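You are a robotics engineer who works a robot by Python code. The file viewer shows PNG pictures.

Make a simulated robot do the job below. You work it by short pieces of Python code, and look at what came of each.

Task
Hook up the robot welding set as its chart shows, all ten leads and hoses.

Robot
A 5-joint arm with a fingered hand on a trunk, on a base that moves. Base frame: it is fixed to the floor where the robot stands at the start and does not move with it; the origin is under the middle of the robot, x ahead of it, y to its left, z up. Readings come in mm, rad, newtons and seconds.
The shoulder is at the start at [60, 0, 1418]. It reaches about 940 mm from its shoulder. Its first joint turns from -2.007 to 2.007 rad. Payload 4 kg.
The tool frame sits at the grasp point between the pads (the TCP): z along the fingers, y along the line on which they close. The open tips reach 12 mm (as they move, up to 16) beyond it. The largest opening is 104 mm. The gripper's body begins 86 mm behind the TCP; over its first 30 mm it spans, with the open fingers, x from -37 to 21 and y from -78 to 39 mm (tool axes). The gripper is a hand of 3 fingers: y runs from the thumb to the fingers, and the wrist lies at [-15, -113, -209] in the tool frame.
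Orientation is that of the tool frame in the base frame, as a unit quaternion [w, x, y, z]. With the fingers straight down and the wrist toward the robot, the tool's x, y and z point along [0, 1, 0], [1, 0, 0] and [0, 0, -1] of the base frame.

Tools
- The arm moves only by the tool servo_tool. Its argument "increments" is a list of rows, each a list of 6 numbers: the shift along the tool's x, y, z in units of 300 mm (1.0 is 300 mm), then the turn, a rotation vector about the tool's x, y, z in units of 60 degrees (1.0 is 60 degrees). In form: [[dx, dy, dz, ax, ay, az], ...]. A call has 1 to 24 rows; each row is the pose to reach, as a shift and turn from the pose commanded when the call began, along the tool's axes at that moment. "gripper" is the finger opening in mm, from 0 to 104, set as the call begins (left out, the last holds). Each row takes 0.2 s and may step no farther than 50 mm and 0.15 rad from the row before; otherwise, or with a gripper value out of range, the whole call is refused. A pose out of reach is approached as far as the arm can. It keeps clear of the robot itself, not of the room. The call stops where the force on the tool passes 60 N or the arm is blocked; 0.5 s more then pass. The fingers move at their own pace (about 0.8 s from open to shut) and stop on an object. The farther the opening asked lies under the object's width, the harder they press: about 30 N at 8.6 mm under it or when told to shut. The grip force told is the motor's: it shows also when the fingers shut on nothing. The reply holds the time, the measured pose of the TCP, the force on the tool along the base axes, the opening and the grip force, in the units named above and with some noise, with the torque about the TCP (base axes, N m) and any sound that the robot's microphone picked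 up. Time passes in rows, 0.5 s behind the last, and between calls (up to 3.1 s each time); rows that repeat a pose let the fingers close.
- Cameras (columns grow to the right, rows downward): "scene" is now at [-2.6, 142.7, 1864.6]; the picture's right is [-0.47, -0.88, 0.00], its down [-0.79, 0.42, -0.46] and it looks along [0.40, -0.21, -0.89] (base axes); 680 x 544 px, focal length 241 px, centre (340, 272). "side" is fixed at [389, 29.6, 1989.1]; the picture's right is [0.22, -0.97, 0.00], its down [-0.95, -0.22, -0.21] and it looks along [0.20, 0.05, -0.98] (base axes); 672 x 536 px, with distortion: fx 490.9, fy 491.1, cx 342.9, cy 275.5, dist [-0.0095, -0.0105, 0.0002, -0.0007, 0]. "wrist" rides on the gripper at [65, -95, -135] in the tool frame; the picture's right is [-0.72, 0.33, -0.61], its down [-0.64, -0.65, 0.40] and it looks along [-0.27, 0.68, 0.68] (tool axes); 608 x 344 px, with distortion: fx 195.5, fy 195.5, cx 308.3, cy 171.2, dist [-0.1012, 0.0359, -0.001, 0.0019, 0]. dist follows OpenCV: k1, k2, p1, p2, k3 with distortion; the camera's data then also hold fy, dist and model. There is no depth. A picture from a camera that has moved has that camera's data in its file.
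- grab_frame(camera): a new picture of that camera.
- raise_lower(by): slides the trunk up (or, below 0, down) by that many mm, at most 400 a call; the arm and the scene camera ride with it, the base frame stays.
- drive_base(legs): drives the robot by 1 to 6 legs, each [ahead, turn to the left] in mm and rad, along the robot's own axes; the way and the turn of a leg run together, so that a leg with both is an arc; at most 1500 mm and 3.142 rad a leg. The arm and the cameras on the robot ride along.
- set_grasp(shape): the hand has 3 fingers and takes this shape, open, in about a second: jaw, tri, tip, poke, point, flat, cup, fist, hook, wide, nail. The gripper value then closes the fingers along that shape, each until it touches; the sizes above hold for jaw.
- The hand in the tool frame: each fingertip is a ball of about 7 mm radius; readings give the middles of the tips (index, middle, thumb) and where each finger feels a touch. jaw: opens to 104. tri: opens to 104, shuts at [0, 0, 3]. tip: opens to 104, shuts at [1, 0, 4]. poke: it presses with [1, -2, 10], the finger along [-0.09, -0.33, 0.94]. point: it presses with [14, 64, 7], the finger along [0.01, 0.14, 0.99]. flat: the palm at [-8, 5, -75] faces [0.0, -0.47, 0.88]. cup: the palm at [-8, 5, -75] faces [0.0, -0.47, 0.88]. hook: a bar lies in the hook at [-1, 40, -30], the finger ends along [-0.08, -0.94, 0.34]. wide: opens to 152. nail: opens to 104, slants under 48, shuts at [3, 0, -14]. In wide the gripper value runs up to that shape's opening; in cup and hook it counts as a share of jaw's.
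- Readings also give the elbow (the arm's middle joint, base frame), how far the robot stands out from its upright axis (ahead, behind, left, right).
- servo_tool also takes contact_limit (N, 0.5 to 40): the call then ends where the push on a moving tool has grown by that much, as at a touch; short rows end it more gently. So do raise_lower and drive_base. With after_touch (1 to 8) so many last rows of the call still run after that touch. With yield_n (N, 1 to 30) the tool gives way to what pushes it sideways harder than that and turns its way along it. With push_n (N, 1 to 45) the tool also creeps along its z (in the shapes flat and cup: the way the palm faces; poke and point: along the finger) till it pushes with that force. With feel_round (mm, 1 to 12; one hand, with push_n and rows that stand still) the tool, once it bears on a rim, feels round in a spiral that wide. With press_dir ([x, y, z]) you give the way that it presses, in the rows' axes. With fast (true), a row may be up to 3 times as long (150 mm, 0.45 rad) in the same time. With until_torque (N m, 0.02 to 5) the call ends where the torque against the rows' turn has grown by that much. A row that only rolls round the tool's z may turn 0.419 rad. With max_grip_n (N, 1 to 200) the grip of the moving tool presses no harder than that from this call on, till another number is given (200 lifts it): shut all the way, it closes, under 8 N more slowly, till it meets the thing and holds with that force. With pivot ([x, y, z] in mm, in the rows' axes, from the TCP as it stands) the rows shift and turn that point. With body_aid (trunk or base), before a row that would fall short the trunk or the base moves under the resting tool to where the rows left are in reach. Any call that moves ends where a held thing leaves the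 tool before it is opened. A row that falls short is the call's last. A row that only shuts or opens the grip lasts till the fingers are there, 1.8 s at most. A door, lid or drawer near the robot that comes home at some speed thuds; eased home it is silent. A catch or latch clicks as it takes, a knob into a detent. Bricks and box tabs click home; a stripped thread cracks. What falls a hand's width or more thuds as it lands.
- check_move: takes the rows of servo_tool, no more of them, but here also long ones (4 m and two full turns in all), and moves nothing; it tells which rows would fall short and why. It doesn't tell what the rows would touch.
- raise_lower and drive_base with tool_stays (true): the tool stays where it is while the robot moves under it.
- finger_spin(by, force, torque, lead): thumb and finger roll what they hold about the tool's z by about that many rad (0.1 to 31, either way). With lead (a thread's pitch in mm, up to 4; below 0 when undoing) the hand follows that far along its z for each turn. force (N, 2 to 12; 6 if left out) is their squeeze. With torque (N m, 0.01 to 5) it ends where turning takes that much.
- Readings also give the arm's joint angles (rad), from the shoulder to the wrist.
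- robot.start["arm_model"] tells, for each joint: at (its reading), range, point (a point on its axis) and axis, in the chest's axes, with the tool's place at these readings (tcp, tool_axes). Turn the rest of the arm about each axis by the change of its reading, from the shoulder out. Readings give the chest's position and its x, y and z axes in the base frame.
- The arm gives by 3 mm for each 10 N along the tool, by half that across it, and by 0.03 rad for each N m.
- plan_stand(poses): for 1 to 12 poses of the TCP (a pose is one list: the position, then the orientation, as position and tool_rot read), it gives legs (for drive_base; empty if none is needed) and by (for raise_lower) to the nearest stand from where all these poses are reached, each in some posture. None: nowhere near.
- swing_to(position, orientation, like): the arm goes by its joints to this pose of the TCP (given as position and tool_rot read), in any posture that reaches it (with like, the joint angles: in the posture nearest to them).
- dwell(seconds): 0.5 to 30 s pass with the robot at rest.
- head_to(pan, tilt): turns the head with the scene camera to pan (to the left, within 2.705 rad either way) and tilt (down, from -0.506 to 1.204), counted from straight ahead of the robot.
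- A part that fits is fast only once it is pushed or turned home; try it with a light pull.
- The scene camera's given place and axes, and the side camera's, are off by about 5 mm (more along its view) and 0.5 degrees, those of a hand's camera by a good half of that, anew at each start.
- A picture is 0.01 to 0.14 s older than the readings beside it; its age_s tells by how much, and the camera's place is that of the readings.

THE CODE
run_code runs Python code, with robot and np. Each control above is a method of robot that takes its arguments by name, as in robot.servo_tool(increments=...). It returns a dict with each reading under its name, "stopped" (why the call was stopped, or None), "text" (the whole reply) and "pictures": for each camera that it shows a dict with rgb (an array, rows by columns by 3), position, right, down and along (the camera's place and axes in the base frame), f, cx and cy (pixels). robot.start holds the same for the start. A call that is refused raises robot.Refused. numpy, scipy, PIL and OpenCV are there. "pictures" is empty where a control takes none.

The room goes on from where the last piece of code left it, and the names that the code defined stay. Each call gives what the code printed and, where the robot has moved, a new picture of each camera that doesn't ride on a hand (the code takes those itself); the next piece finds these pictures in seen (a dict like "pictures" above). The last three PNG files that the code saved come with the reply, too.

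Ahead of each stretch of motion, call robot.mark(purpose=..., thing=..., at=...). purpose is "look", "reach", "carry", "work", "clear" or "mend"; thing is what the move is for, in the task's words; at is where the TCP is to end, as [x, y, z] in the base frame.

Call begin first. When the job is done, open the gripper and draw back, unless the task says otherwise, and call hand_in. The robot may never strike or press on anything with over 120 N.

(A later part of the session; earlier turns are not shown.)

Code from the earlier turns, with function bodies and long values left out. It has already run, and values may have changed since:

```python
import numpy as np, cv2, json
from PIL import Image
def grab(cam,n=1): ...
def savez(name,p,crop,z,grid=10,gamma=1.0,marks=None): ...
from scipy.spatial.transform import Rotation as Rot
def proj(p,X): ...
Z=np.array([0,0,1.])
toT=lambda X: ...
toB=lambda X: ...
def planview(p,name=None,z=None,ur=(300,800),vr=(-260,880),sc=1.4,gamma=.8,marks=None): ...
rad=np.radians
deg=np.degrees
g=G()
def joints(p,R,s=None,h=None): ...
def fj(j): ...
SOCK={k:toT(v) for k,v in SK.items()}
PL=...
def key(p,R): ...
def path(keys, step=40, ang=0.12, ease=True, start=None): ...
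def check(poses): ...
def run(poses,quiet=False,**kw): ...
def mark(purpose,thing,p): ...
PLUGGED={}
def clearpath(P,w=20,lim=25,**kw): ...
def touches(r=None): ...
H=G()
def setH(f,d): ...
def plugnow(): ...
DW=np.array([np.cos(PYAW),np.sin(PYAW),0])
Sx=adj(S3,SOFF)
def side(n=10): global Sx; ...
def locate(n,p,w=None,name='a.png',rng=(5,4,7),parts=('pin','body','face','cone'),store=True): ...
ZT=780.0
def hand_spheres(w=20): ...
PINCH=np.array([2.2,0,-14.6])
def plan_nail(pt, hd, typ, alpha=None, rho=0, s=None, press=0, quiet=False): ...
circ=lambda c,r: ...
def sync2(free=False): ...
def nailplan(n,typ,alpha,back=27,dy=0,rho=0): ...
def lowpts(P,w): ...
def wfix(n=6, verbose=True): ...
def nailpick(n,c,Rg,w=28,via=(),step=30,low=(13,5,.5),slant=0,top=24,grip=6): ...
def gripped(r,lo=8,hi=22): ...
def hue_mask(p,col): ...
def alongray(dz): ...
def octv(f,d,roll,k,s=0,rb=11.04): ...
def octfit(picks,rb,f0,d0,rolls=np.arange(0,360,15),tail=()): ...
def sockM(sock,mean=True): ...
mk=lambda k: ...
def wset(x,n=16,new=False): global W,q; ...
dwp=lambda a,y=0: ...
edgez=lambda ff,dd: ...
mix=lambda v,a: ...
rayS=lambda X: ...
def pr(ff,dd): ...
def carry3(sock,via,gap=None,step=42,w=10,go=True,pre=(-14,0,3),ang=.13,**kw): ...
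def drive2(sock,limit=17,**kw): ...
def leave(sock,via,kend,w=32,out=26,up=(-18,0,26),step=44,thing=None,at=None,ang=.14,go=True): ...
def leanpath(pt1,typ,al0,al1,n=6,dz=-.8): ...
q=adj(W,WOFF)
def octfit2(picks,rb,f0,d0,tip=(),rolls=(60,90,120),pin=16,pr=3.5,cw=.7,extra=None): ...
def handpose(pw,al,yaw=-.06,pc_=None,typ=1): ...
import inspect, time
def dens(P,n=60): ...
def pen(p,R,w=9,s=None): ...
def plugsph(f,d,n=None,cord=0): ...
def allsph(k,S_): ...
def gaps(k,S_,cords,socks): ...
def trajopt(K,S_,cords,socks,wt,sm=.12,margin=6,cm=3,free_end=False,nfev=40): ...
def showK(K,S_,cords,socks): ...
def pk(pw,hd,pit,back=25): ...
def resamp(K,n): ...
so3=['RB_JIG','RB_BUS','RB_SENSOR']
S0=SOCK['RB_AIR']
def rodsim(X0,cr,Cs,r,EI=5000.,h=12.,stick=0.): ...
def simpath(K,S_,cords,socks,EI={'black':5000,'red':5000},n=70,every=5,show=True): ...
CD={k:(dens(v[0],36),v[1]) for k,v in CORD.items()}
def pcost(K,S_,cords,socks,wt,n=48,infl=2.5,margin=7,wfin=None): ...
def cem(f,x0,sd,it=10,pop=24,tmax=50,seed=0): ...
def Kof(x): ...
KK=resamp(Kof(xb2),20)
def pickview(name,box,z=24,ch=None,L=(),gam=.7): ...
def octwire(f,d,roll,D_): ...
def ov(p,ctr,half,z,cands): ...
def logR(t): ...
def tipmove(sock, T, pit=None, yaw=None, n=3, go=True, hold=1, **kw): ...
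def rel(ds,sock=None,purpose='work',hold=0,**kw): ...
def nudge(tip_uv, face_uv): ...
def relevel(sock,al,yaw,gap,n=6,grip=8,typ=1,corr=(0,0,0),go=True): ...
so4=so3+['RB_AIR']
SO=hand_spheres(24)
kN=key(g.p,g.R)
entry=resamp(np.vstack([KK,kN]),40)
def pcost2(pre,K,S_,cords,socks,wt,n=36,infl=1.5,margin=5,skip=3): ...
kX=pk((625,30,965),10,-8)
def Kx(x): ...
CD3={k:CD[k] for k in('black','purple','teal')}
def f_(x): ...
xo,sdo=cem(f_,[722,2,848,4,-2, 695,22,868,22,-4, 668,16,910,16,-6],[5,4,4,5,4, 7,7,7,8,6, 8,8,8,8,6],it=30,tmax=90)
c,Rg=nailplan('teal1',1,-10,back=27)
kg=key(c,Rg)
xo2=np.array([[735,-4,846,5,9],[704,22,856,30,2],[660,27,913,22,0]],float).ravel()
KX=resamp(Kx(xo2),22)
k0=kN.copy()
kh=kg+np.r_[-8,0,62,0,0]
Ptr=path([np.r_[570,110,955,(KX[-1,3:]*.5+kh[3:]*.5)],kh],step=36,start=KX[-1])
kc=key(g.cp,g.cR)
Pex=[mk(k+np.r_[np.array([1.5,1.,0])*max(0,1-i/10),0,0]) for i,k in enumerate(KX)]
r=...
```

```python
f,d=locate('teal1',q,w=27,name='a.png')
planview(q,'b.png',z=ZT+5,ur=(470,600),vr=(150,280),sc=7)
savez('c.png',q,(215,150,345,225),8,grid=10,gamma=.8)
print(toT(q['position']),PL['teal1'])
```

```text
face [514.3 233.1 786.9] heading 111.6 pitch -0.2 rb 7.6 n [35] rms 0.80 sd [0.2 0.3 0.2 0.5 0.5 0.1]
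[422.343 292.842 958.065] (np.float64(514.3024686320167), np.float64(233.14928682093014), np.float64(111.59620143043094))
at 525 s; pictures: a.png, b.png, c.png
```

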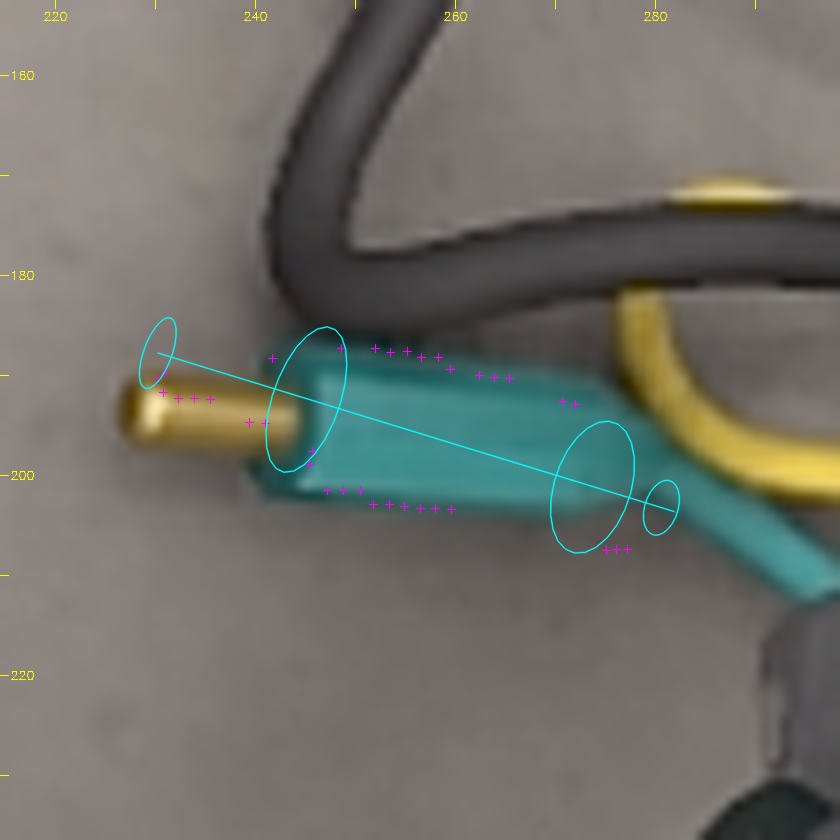

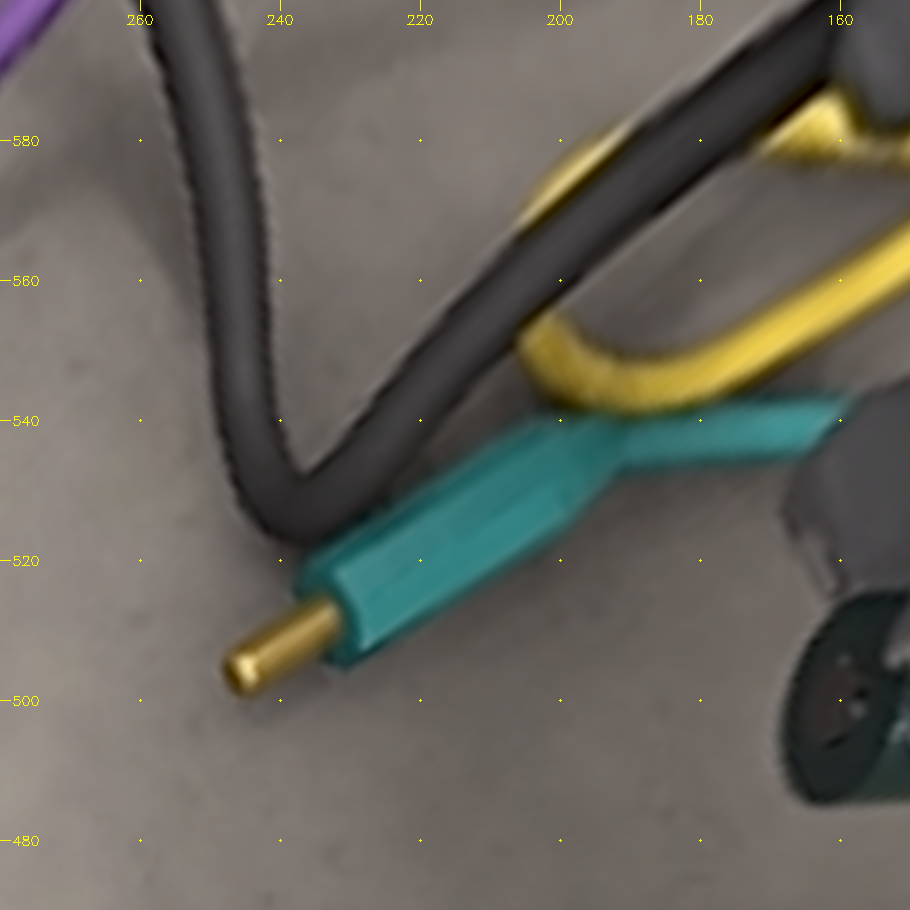

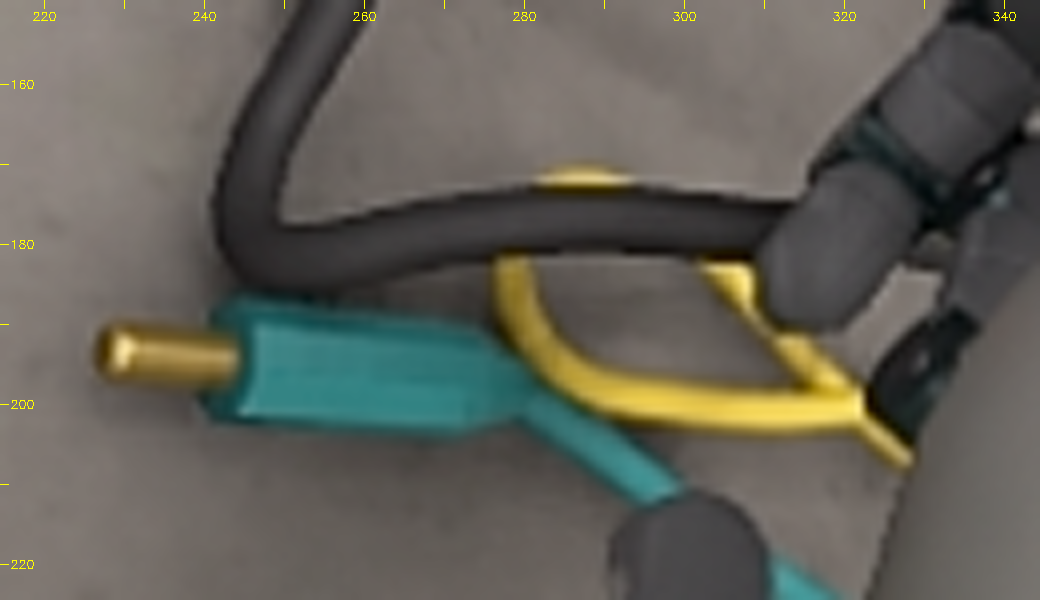

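```python
sync2(True)
def tipat(uv,h,al=0,hd=70,w=27):
    # pose with the index tip's middle over uv, nails h above the table
    c,R=plan_nail(np.array(uv,float),rad(hd),1,al,quiet=True)
    for i in range(2):
        t=c+R@np.array([2.5,w/2+8,-14.4]);c,R=plan_nail((c+R@PINCH)[:2]+(np.array(uv)-t[:2]),rad(hd),1,al,quiet=True)
    return key(c+Z*h,R)
kA=tipat((557,106),.8);kB=tipat((511,106),.8)
cN,RN=plan_nail(np.array([496,200.]),rad(68),1,3);kN2=key(cN,RN)
P1=path([kA+np.r_[-12,25,66,0,0],kA+np.r_[-3,3,30,0,0],kA+np.r_[0,0,8,0,0]],step=26)+[mk(kA+np.r_[0,0,2.5,0,0]),mk(kA)]
P2=[mk(kA+(kB-kA)*a) for a in(.1,.26,.46,.66,.84,.96,1)]
P3=path([kB+np.r_[4,3,22,0,0],kN2+np.r_[-4,-10,50,0,0]],step=26,start=kB)
CDn={'black':(dens([(722,-52,914),(700,-48,908),(670,-30,885),(645,5,850),(622,50,835),(605,100,820),(580,160,800),(548,208,790),(527,236,785)],50),4.3),'yellow':(dens([(722,98,914),(690,98,910),(650,99,893),(606,110,850),(570,133,815),(545,175,795),(552,203,783)],50),2.6)}
S27=hand_spheres(27)
for Pp in(P1,P2,P3):print([{n:int(v.min()) for n,v in gaps(key(*x),S27,CDn,[]).items() if n in CDn and v.min()<8} for x in Pp])
print(lowpts(P1[-2:]+P2,27),check(P1+P2)[:22])
```

```text
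alpha 3.0 turn -2.2 D400 r306 radial-20 j1 8 j2 1.17 j4 2.14 j6 -0.81 roll5 pitch53 TCP [495.4 198.7 773.8]
[{}, {}, {}, {}, {}, {}, {}, {}, {}, {}, {}]
[{}, {}, {}, {}, {}, {}, {}]
[{}, {}, {}, {}, {}, {}]
[4, 1, 1, 1, 1, 1, 1, 1, 1] every row is in reach
at 525 s; pictures: scene, side
```

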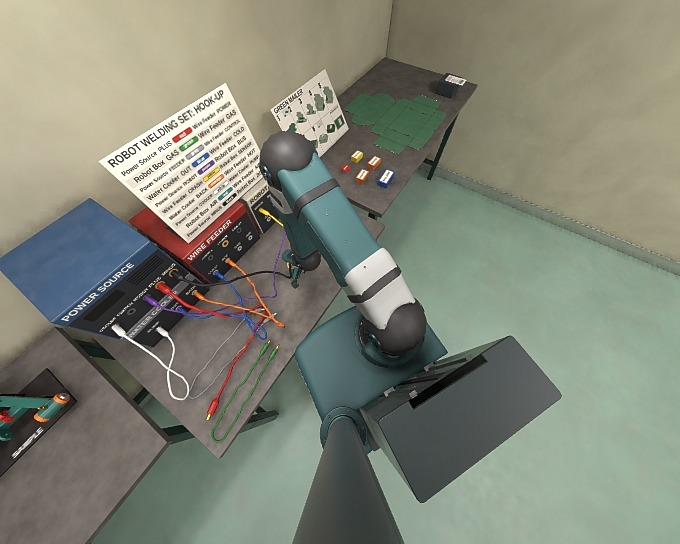

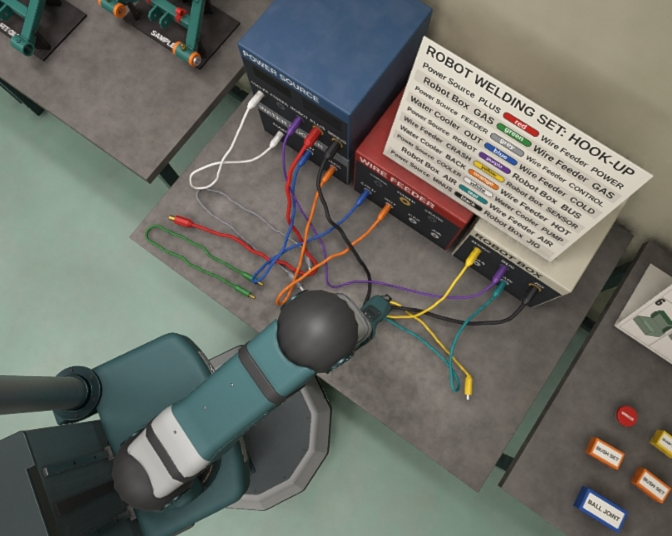

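```python
mark('reach','teal lead',P1[-1][0]);r=run(P1,quiet=True);print(g.F.round(1),touches())
if g.F[2]<6:
    mark('work','teal lead',P2[-1][0]);r=run(P2)
wfix();side();planview(q,'b.png',z=ZT+5,ur=(430,600),vr=(90,290),sc=5)
Image.fromarray(cv2.resize(q['rgb'],None,fx=2,fy=2,interpolation=cv2.INTER_CUBIC)).save('a.png')
```

```text
t 527.6 p [539.1 114.6 775.9] F [ 0.1  0.2 -0.1] open 26.9 grip 0.0 stop None ['stops so far: 1'] touch [None, None, None]
[ 0.1  0.2 -0.1] [None, None, None]
t 529.3 p [491.2 115.2 775.7] F [ 0.9  0.1 -0.2] open 26.9 grip 0.0 stop None ['stops so far: 1'] touch [None, None, None]
   off [0.  0.6 1.2] [-0.2  -0.    0.08]
camfix: no landmarks
at 529 s; pictures: scene, side, b.png, a.png
```

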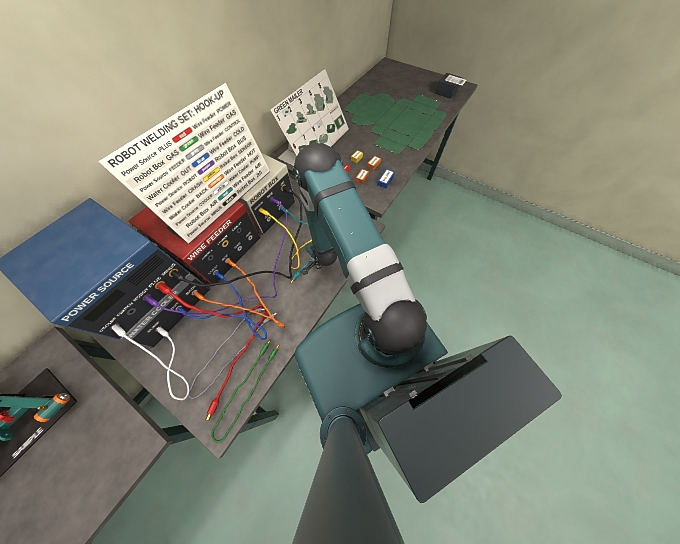

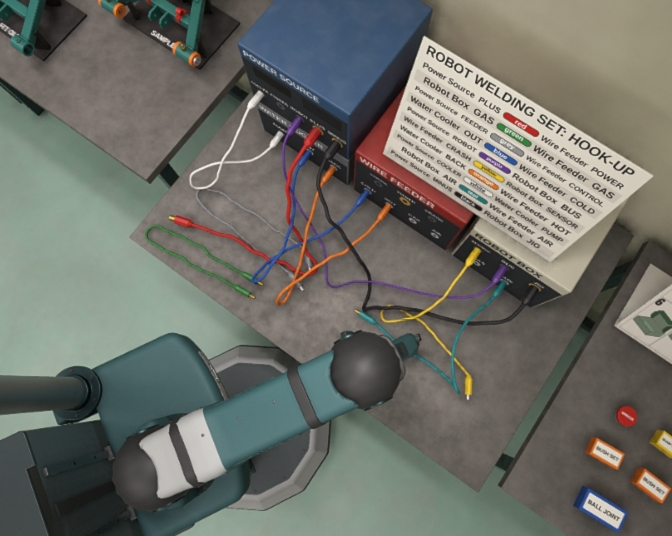

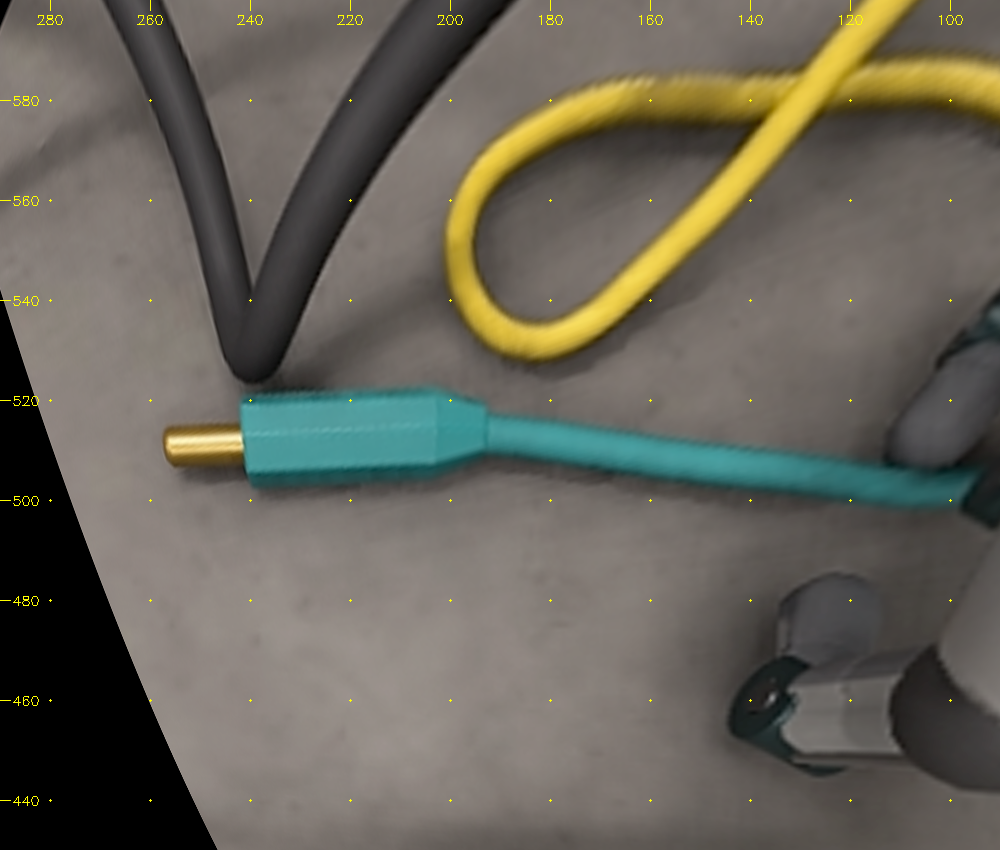

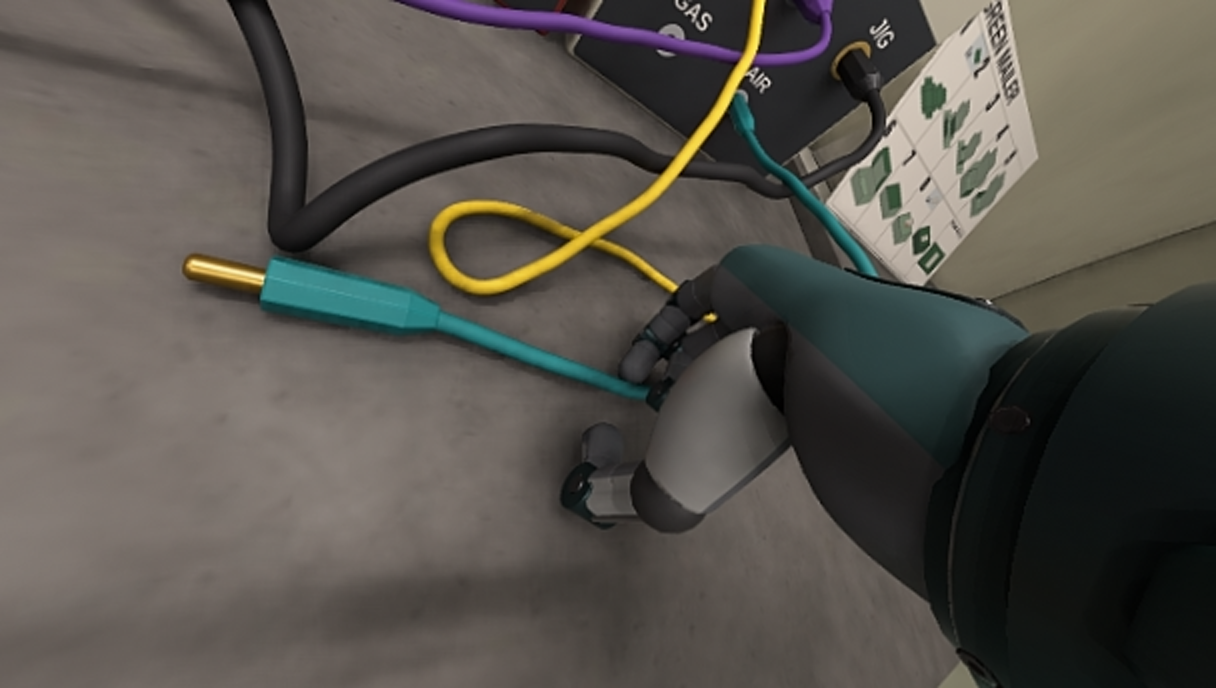

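```python
kC=tipat((475,103),.3)
P2=[mk(kB+(kC-kB)*a) for a in(.12,.32,.56,.78,.93,1)]
cN,RN=plan_nail(np.array([490,200.]),rad(60),1,8);kN2=key(cN,RN)
P3=path([kC+np.r_[3,3,22,0,0],kN2+np.r_[-8,-22,46,0,0]],step=26,start=kC)
mark('work','teal lead',P2[-1][0]);r=run(P2,quiet=True);mark('reach','teal lead',cN);r=run(P3)
wfix();side();planview(q,'b.png',z=ZT+5,ur=(430,600),vr=(120,290),sc=5)
```

```text
alpha 8.0 turn -1.5 D394 r296 radial-21 j1 8 j2 1.18 j4 2.16 j6 -0.86 roll13 pitch52 TCP [489.9 199.9 774. ]
t 530.9 p [455.5 112.5 774.7] F [0.7 0.4 1.8] open 27.2 grip 0.1 stop None ['stops so far: 1'] touch [None, None, None]
t 532.5 p [482.2 178.1 819.8] F [ 0.5 -0.2  0.1] open 27.3 grip 0.1 stop None ['stops so far: 1'] touch [None, None, None]
   off [ 0.3  0.3 -0.1] [-0.16  0.06  0.04]
camfix rings 2 (0 part) labels 0 [ 0.89  0.62 -0.16] sd [0.33 0.57 0.65] max res 0.7
at 533 s; pictures: scene, side, b.png
```

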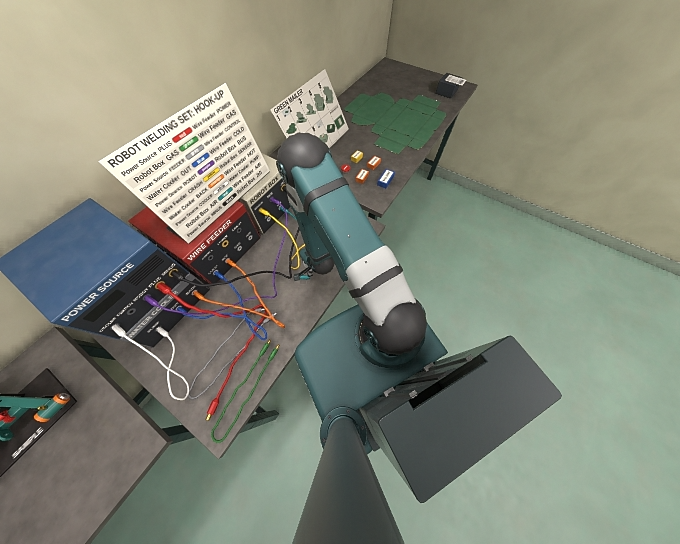

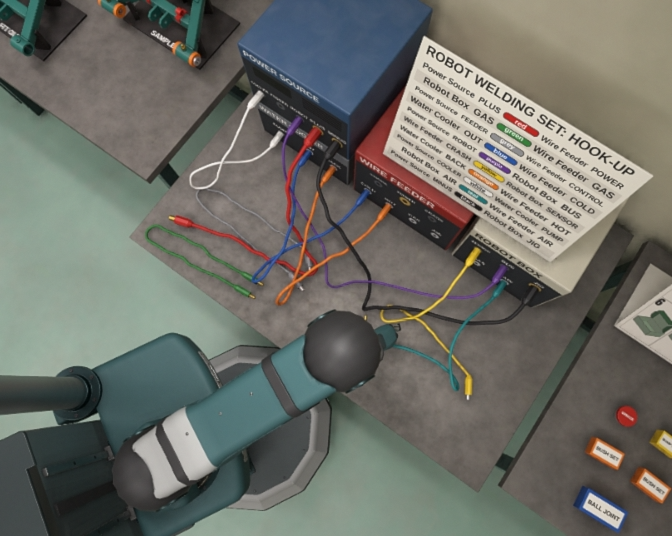

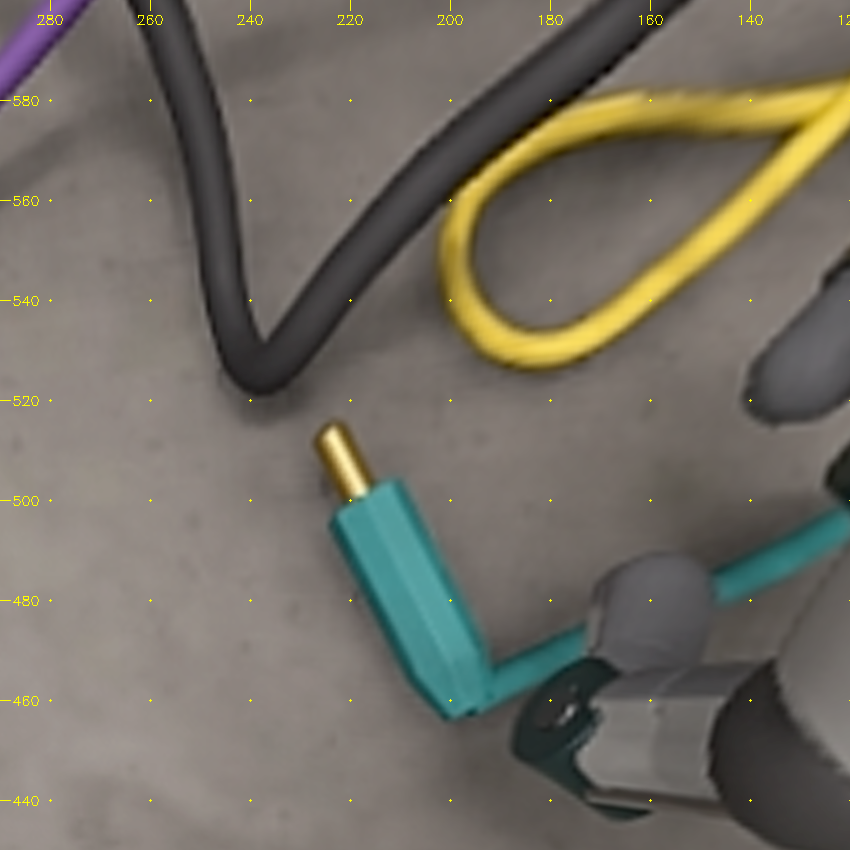

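```python
PL['teal1']=(499,216.5,24);f,d=locate('teal1',q,w=27,name='a.png',parts=('pin','body','face'))
for al in(24,28,32,35):c,Rg=nailplan('teal1',1,al,back=27);print('   low',lowpts([(c,Rg)],27))
S1=SOCK['WF_AIR'];pc=np.array([2.4,0,-15.])
for yw in(-.06,-.15):
  for al in (22,26,30,34):
    o=gaps(key(*handpose(S1-DW*25,al,yw)),hand_spheres(9),{k:CD[k] for k in('purple','yellow')},['RB_SENSOR','WF_HOT'])
    print(yw,al,{k:(int(round(v.min())),int(np.unravel_index(v.argmin(),v.shape)[0])) for k,v in o.items() if v.min()<25},clearpath([handpose(S1-DW*25,al,yw)],9,20))
```

```text
face [498.6 217.7 786.9] heading 26.8 pitch -0.2 rb 7.5 n [65] rms 0.45 sd [0.2 0.1 0.2 0.4 0.5 0.1]
alpha 24.0 turn 12.8 D378 r253 radial-22 j1 7 j2 1.27 j4 2.21 j6 -1.09 roll36 pitch47 TCP [477.5 208.  774.9]
   low [1]
alpha 28.0 turn 9.1 D378 r245 radial-22 j1 6 j2 1.29 j4 2.21 j6 -1.15 roll41 pitch45 TCP [478.5 208.4 775.1]
   low [1]
alpha 32.0 turn 5.9 D379 r237 radial-22 j1 6 j2 1.32 j4 2.21 j6 -1.22 roll46 pitch43 TCP [479.4 208.7 775.5]
   low [1]
alpha 35.0 turn 3.7 D380 r232 radial-22 j1 6 j2 1.35 j4 2.21 j6 -1.27 roll49 pitch41 TCP [480.1 208.8 775.7]
   low [1]
-0.06 22 {'panel': (-16, 33)} {'WF': (-10.9, 33, 0), 'chart': (11.9, 33, 0)}
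-0.06 26 {'panel': (-5, 33)} {'WF': (-3.1, 33, 0)}
-0.06 30 {'panel': (5, 33)} {'WF': (6.2, 33, 0)}
-0.06 34 {'panel': (15, 33)} {'WF': (15.4, 18, 0)}
-0.15 22 {'panel': (-25, 33)} {'WF': (-13.2, 33, 0), 'chart': (2.8, 33, 0)}
-0.15 26 {'panel': (-15, 33)} {'WF': (-10.6, 33, 0), 'chart': (12.9, 33, 0)}
-0.15 30 {'panel': (-4, 33)} {'WF': (-2.4, 33, 0)}
-0.15 34 {'panel': (6, 33)} {'WF': (6.9, 33, 0)}
at 533 s; pictures: a.png
```

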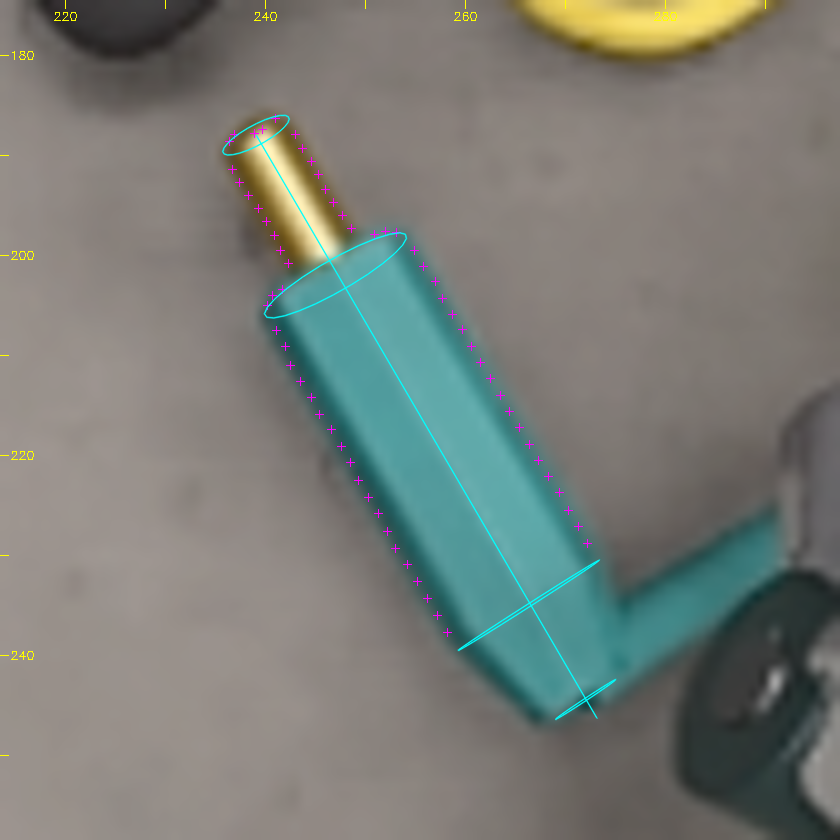

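```python
sync2(True)
c,Rg=nailplan('teal1',1,34,back=27.5,rho=2)
r=nailpick('teal1',c,Rg,w=27,step=22,top=20,grip=7)
if r:print(gripped(r,5,22),r['fingertips'])
wfix();savez('a.png',q,(245,155,355,235),9,grid=10,gamma=.8)
```

```text
alpha 34.0 turn 5.3 D380 r230 radial-22 j1 6 j2 1.36 j4 2.20 j6 -1.30 roll47 pitch40 TCP [479.6 208.2 775.6]
t 535.2 p [480.2 209.6 776.4] F [0.3 0.2 3.1] open 27.5 grip 0.2 stop None ['stops so far: 1'] touch [None, [-9.5, 1.1, -23.9], [-3.6, -24.2, -7.4]]
  at table F [0.3 0.2 3.1] z 776.4 plan 775.6 [None, array([ -9.5,   1.1, -23.9]), array([ -3.6, -24.2,  -7.4])]
t 536.0 p [479.8 209.3 776.1] F [0.2 0.1 2.9] open 27.5 grip 0.2 stop None ['mean force: [0.41, 0.53, 2.22]', 'stops so far: 1'] touch [None, [-10.6, 0.6, -23.3], [-1.6, -24.3, -6.8]]
  pressed F [0.2 0.6 2.2] z 776.1 [None, array([-10.6,   0.6, -23.3]), array([ -1.6, -24.3,  -6.8])]
t 538.1 p [479.8 207.6 775.2] F [0.1 0.6 2.8] open 9.2 grip 7.0 stop None ['mean force: [0.0, -0.06, 1.7]', 'stops so far: 1'] touch [[3.9, 6.6, -13.2], None, [2.6, -9.4, -14.7]]
True [[3.1, 10.8, -13.5], [-9.3, -3.8, -55.6], [2.8, -14.0, -14.1]]
camfix rings 3 (0 part) labels 1 [ 1.36  1.53 -0.6 ] sd [0.42 0.44 0.44] max res 0.8
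at 538 s; pictures: scene, side, a.png
```

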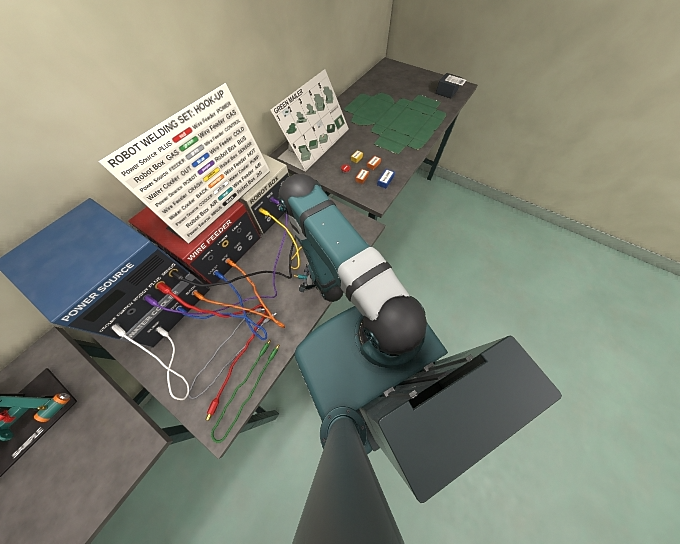

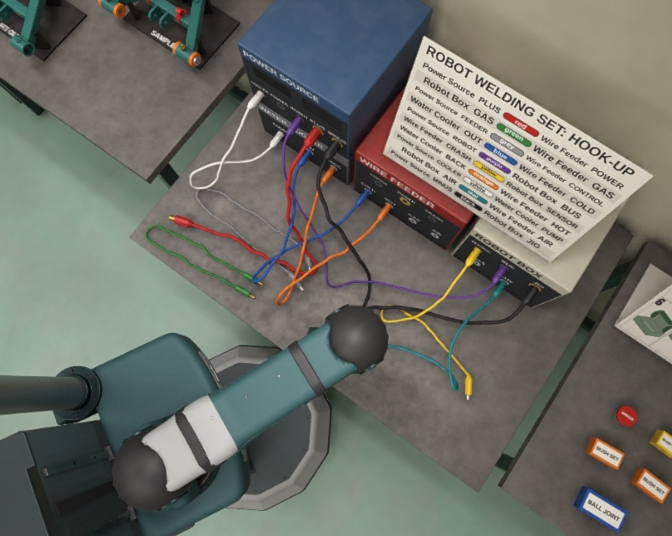

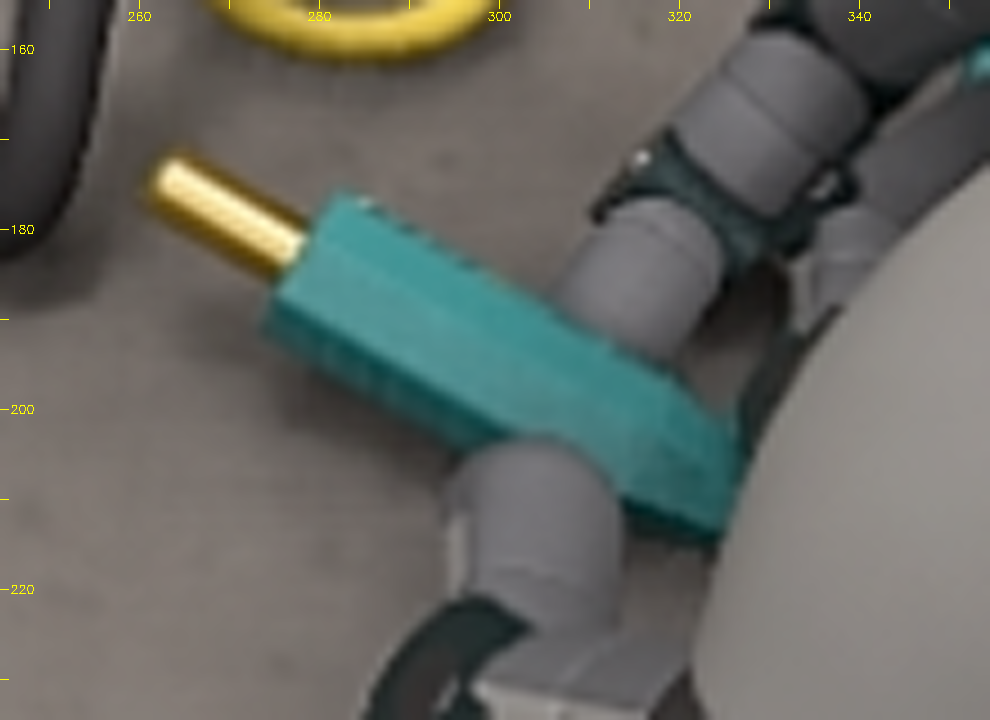

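```python
c0=g.cp.copy();k=key(g.cp,g.cR)
mark('carry','teal lead',c0+Z*40);r=run([(c0-Z*.5,g.cR)]*2,gripper=0,max_grip_n=200);print(r['fingertips'])
wfix(10);f,d=locate('teal1',q,w=8,name='a.png',rng=(5,4,14));setH(f,d);print(H.f,H.d,deg(np.arcsin(H.d[2])));Htab=(H.f.copy(),H.d.copy());qtab=q
P=[mk(k+np.r_[-x,0,h,0,0]) for x,h in((0,3),(0,11),(1,25),(1,44))];r=run(P);print(r['fingertips'])
wfix(10);f,d=plugnow()
pickview('b.png',(252,162,336,222),12,L=[np.array([f-36*d,f,f+16*d]),circ(f,7.3,d) if 'd' in inspect.signature(circ).parameters else np.array([f,f])])
```

```text
t 539.0 p [479.7 207.6 775.2] F [ 0.1 -0.1  2.6] open 7.2 grip 13.3 stop None ['stops so far: 1'] touch [[6.0, 6.6, -12.4], None, [3.1, -9.0, -14.3]]
   off [ 0.6 -0.3  1.1] [-0.31  0.16  0.13]
[[6.5, 9.6, -13.5], [-9.2, -2.5, -58.7], [2.8, -14.0, -14.1]]
camfix rings 3 (0 part) labels 1 [ 1.38  1.58 -0.61] sd [0.43 0.45 0.45] max res 0.8
face [502.1 218.8 787.1] heading 24.6 pitch 0.2 rb 7.9 n [60] rms 0.81 sd [0.2 0.2 0.2 0.5 0.5 0.1]
[29.163  3.906  4.632] [0.824 0.134 0.551] 33.43730526232993
t 540.4 p [477.9 208.  817.5] F [1.2 0.5 0.2] open 6.9 grip 13.8 stop None ['stops so far: 1'] touch [[3.7, 5.5, -12.3], None, [3.1, -9.9, -15.3]]
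   off [-0.2  0.1 -1. ] [-0.11  0.21 -0.02]
[[3.5, 9.9, -12.9], [-9.2, -2.5, -58.7], [1.6, -13.1, -15.4]]
camfix rings 4 (0 part) labels 2 [-0.44  0.62 -0.61] sd [0.37 0.33 0.31] max res 0.7
at 540 s; pictures: scene, side, a.png, b.png
```

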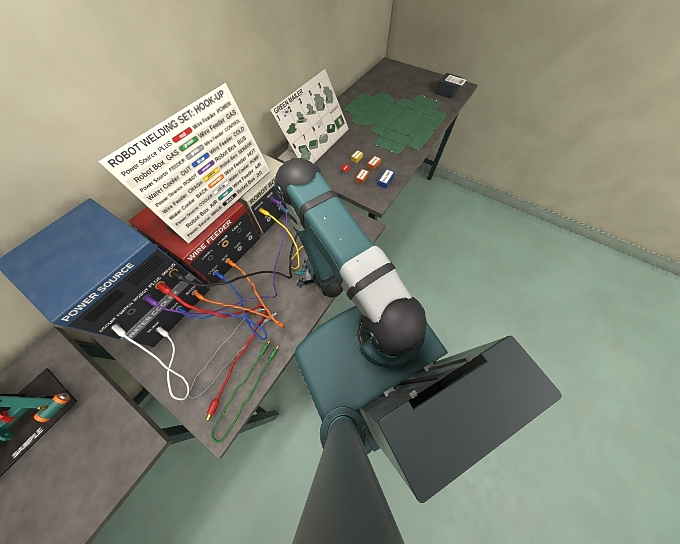

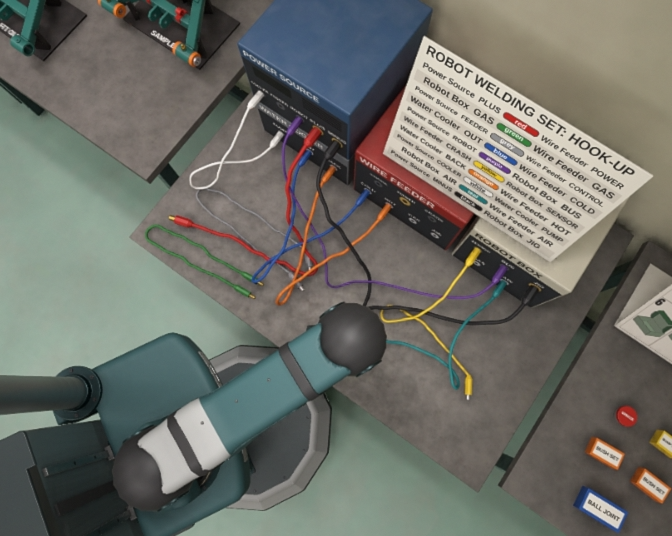

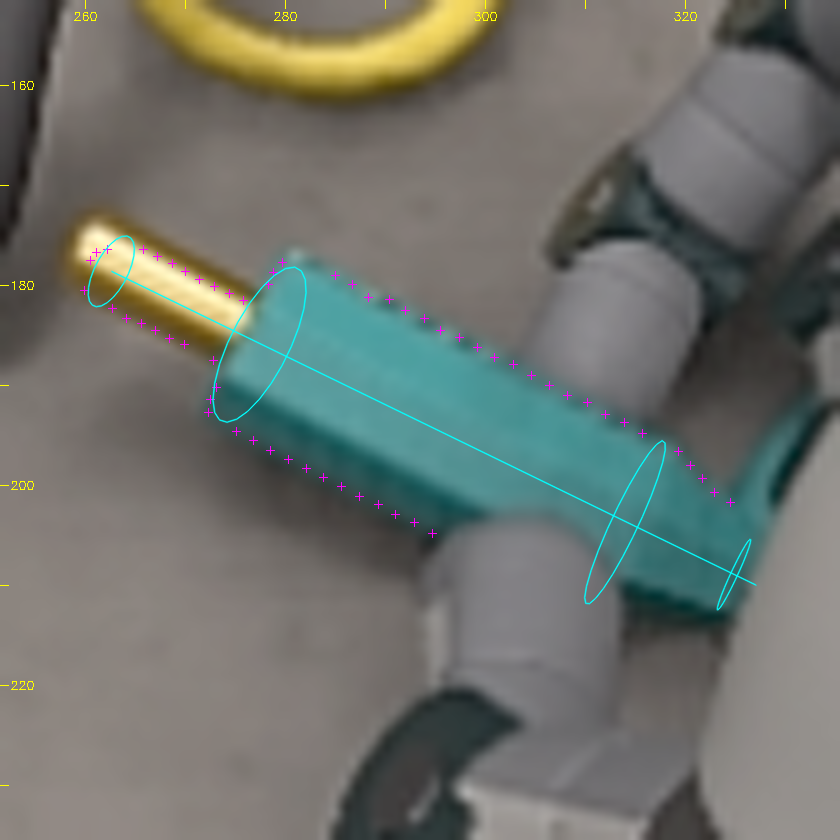

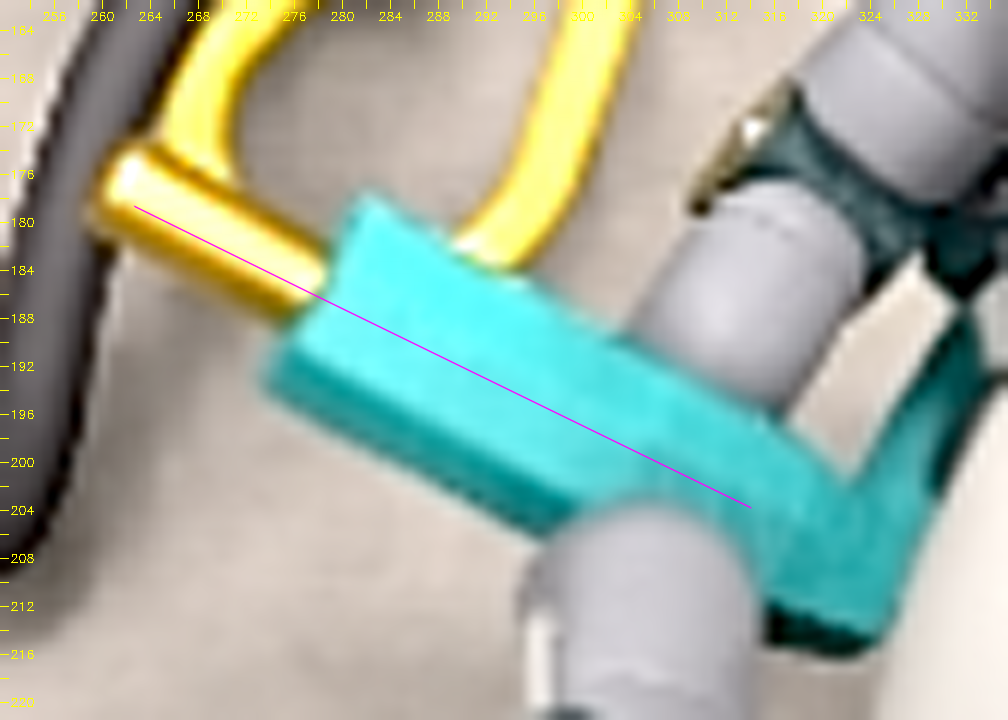

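```python
kc=key(g.cp,g.cR)
k1=pk((655,196,893),14,4,back=29)
P=path([np.r_[505,204,868,kc[3:]*.8+k1[3:]*.2],np.r_[580,200,895,kc[3:]*.4+k1[3:]*.6],k1],step=30)
print(len(P),clearpath(P,9,20),check(P)[:22],fj(joints(*P[-1])))
mark('carry','teal lead',P[-1][0]);r=run(P,gripper=0,max_grip_n=200);print(r['fingertips'])
wfix(12);side(20);sc_=grab('scene',24)
f,d=plugnow();pickview('b.png',(252,162,336,222),14,gam=1.)
Image.fromarray(np.vstack([ov(Sx,proj(Sx,toB(f)).ravel(),16,18,[((f,d),(255,0,255))]),ov(sc_,proj(sc_,toB(f)).ravel(),16,18,[((f,d),(255,0,255))])])).save('a.png')
```

```text
10 {} every row is in reach
 D456 r418 radial-17 j1 12 j2 0.99 j4 1.93 j6 -0.52 roll69 pitch48
t 543.0 p [657.7 202.4 880.1] F [ 0.4  1.2 -0.8] open 6.8 grip 12.9 stop None ['stops so far: 1'] touch [[2.5, 5.5, -12.4], None, [1.8, -8.7, -15.9]]
   off [ 0.9  2.2 -1.2] [0.05 0.21 0.16]
[[3.1, 10.7, -12.9], [-9.2, -2.5, -58.7], [1.6, -13.1, -15.4]]
camfix rings 4 (0 part) labels 7 [ 1.31  0.7  -0.69] sd [0.3  0.22 0.14] max res 1.5
at 543 s; pictures: scene, side, b.png, a.png
```

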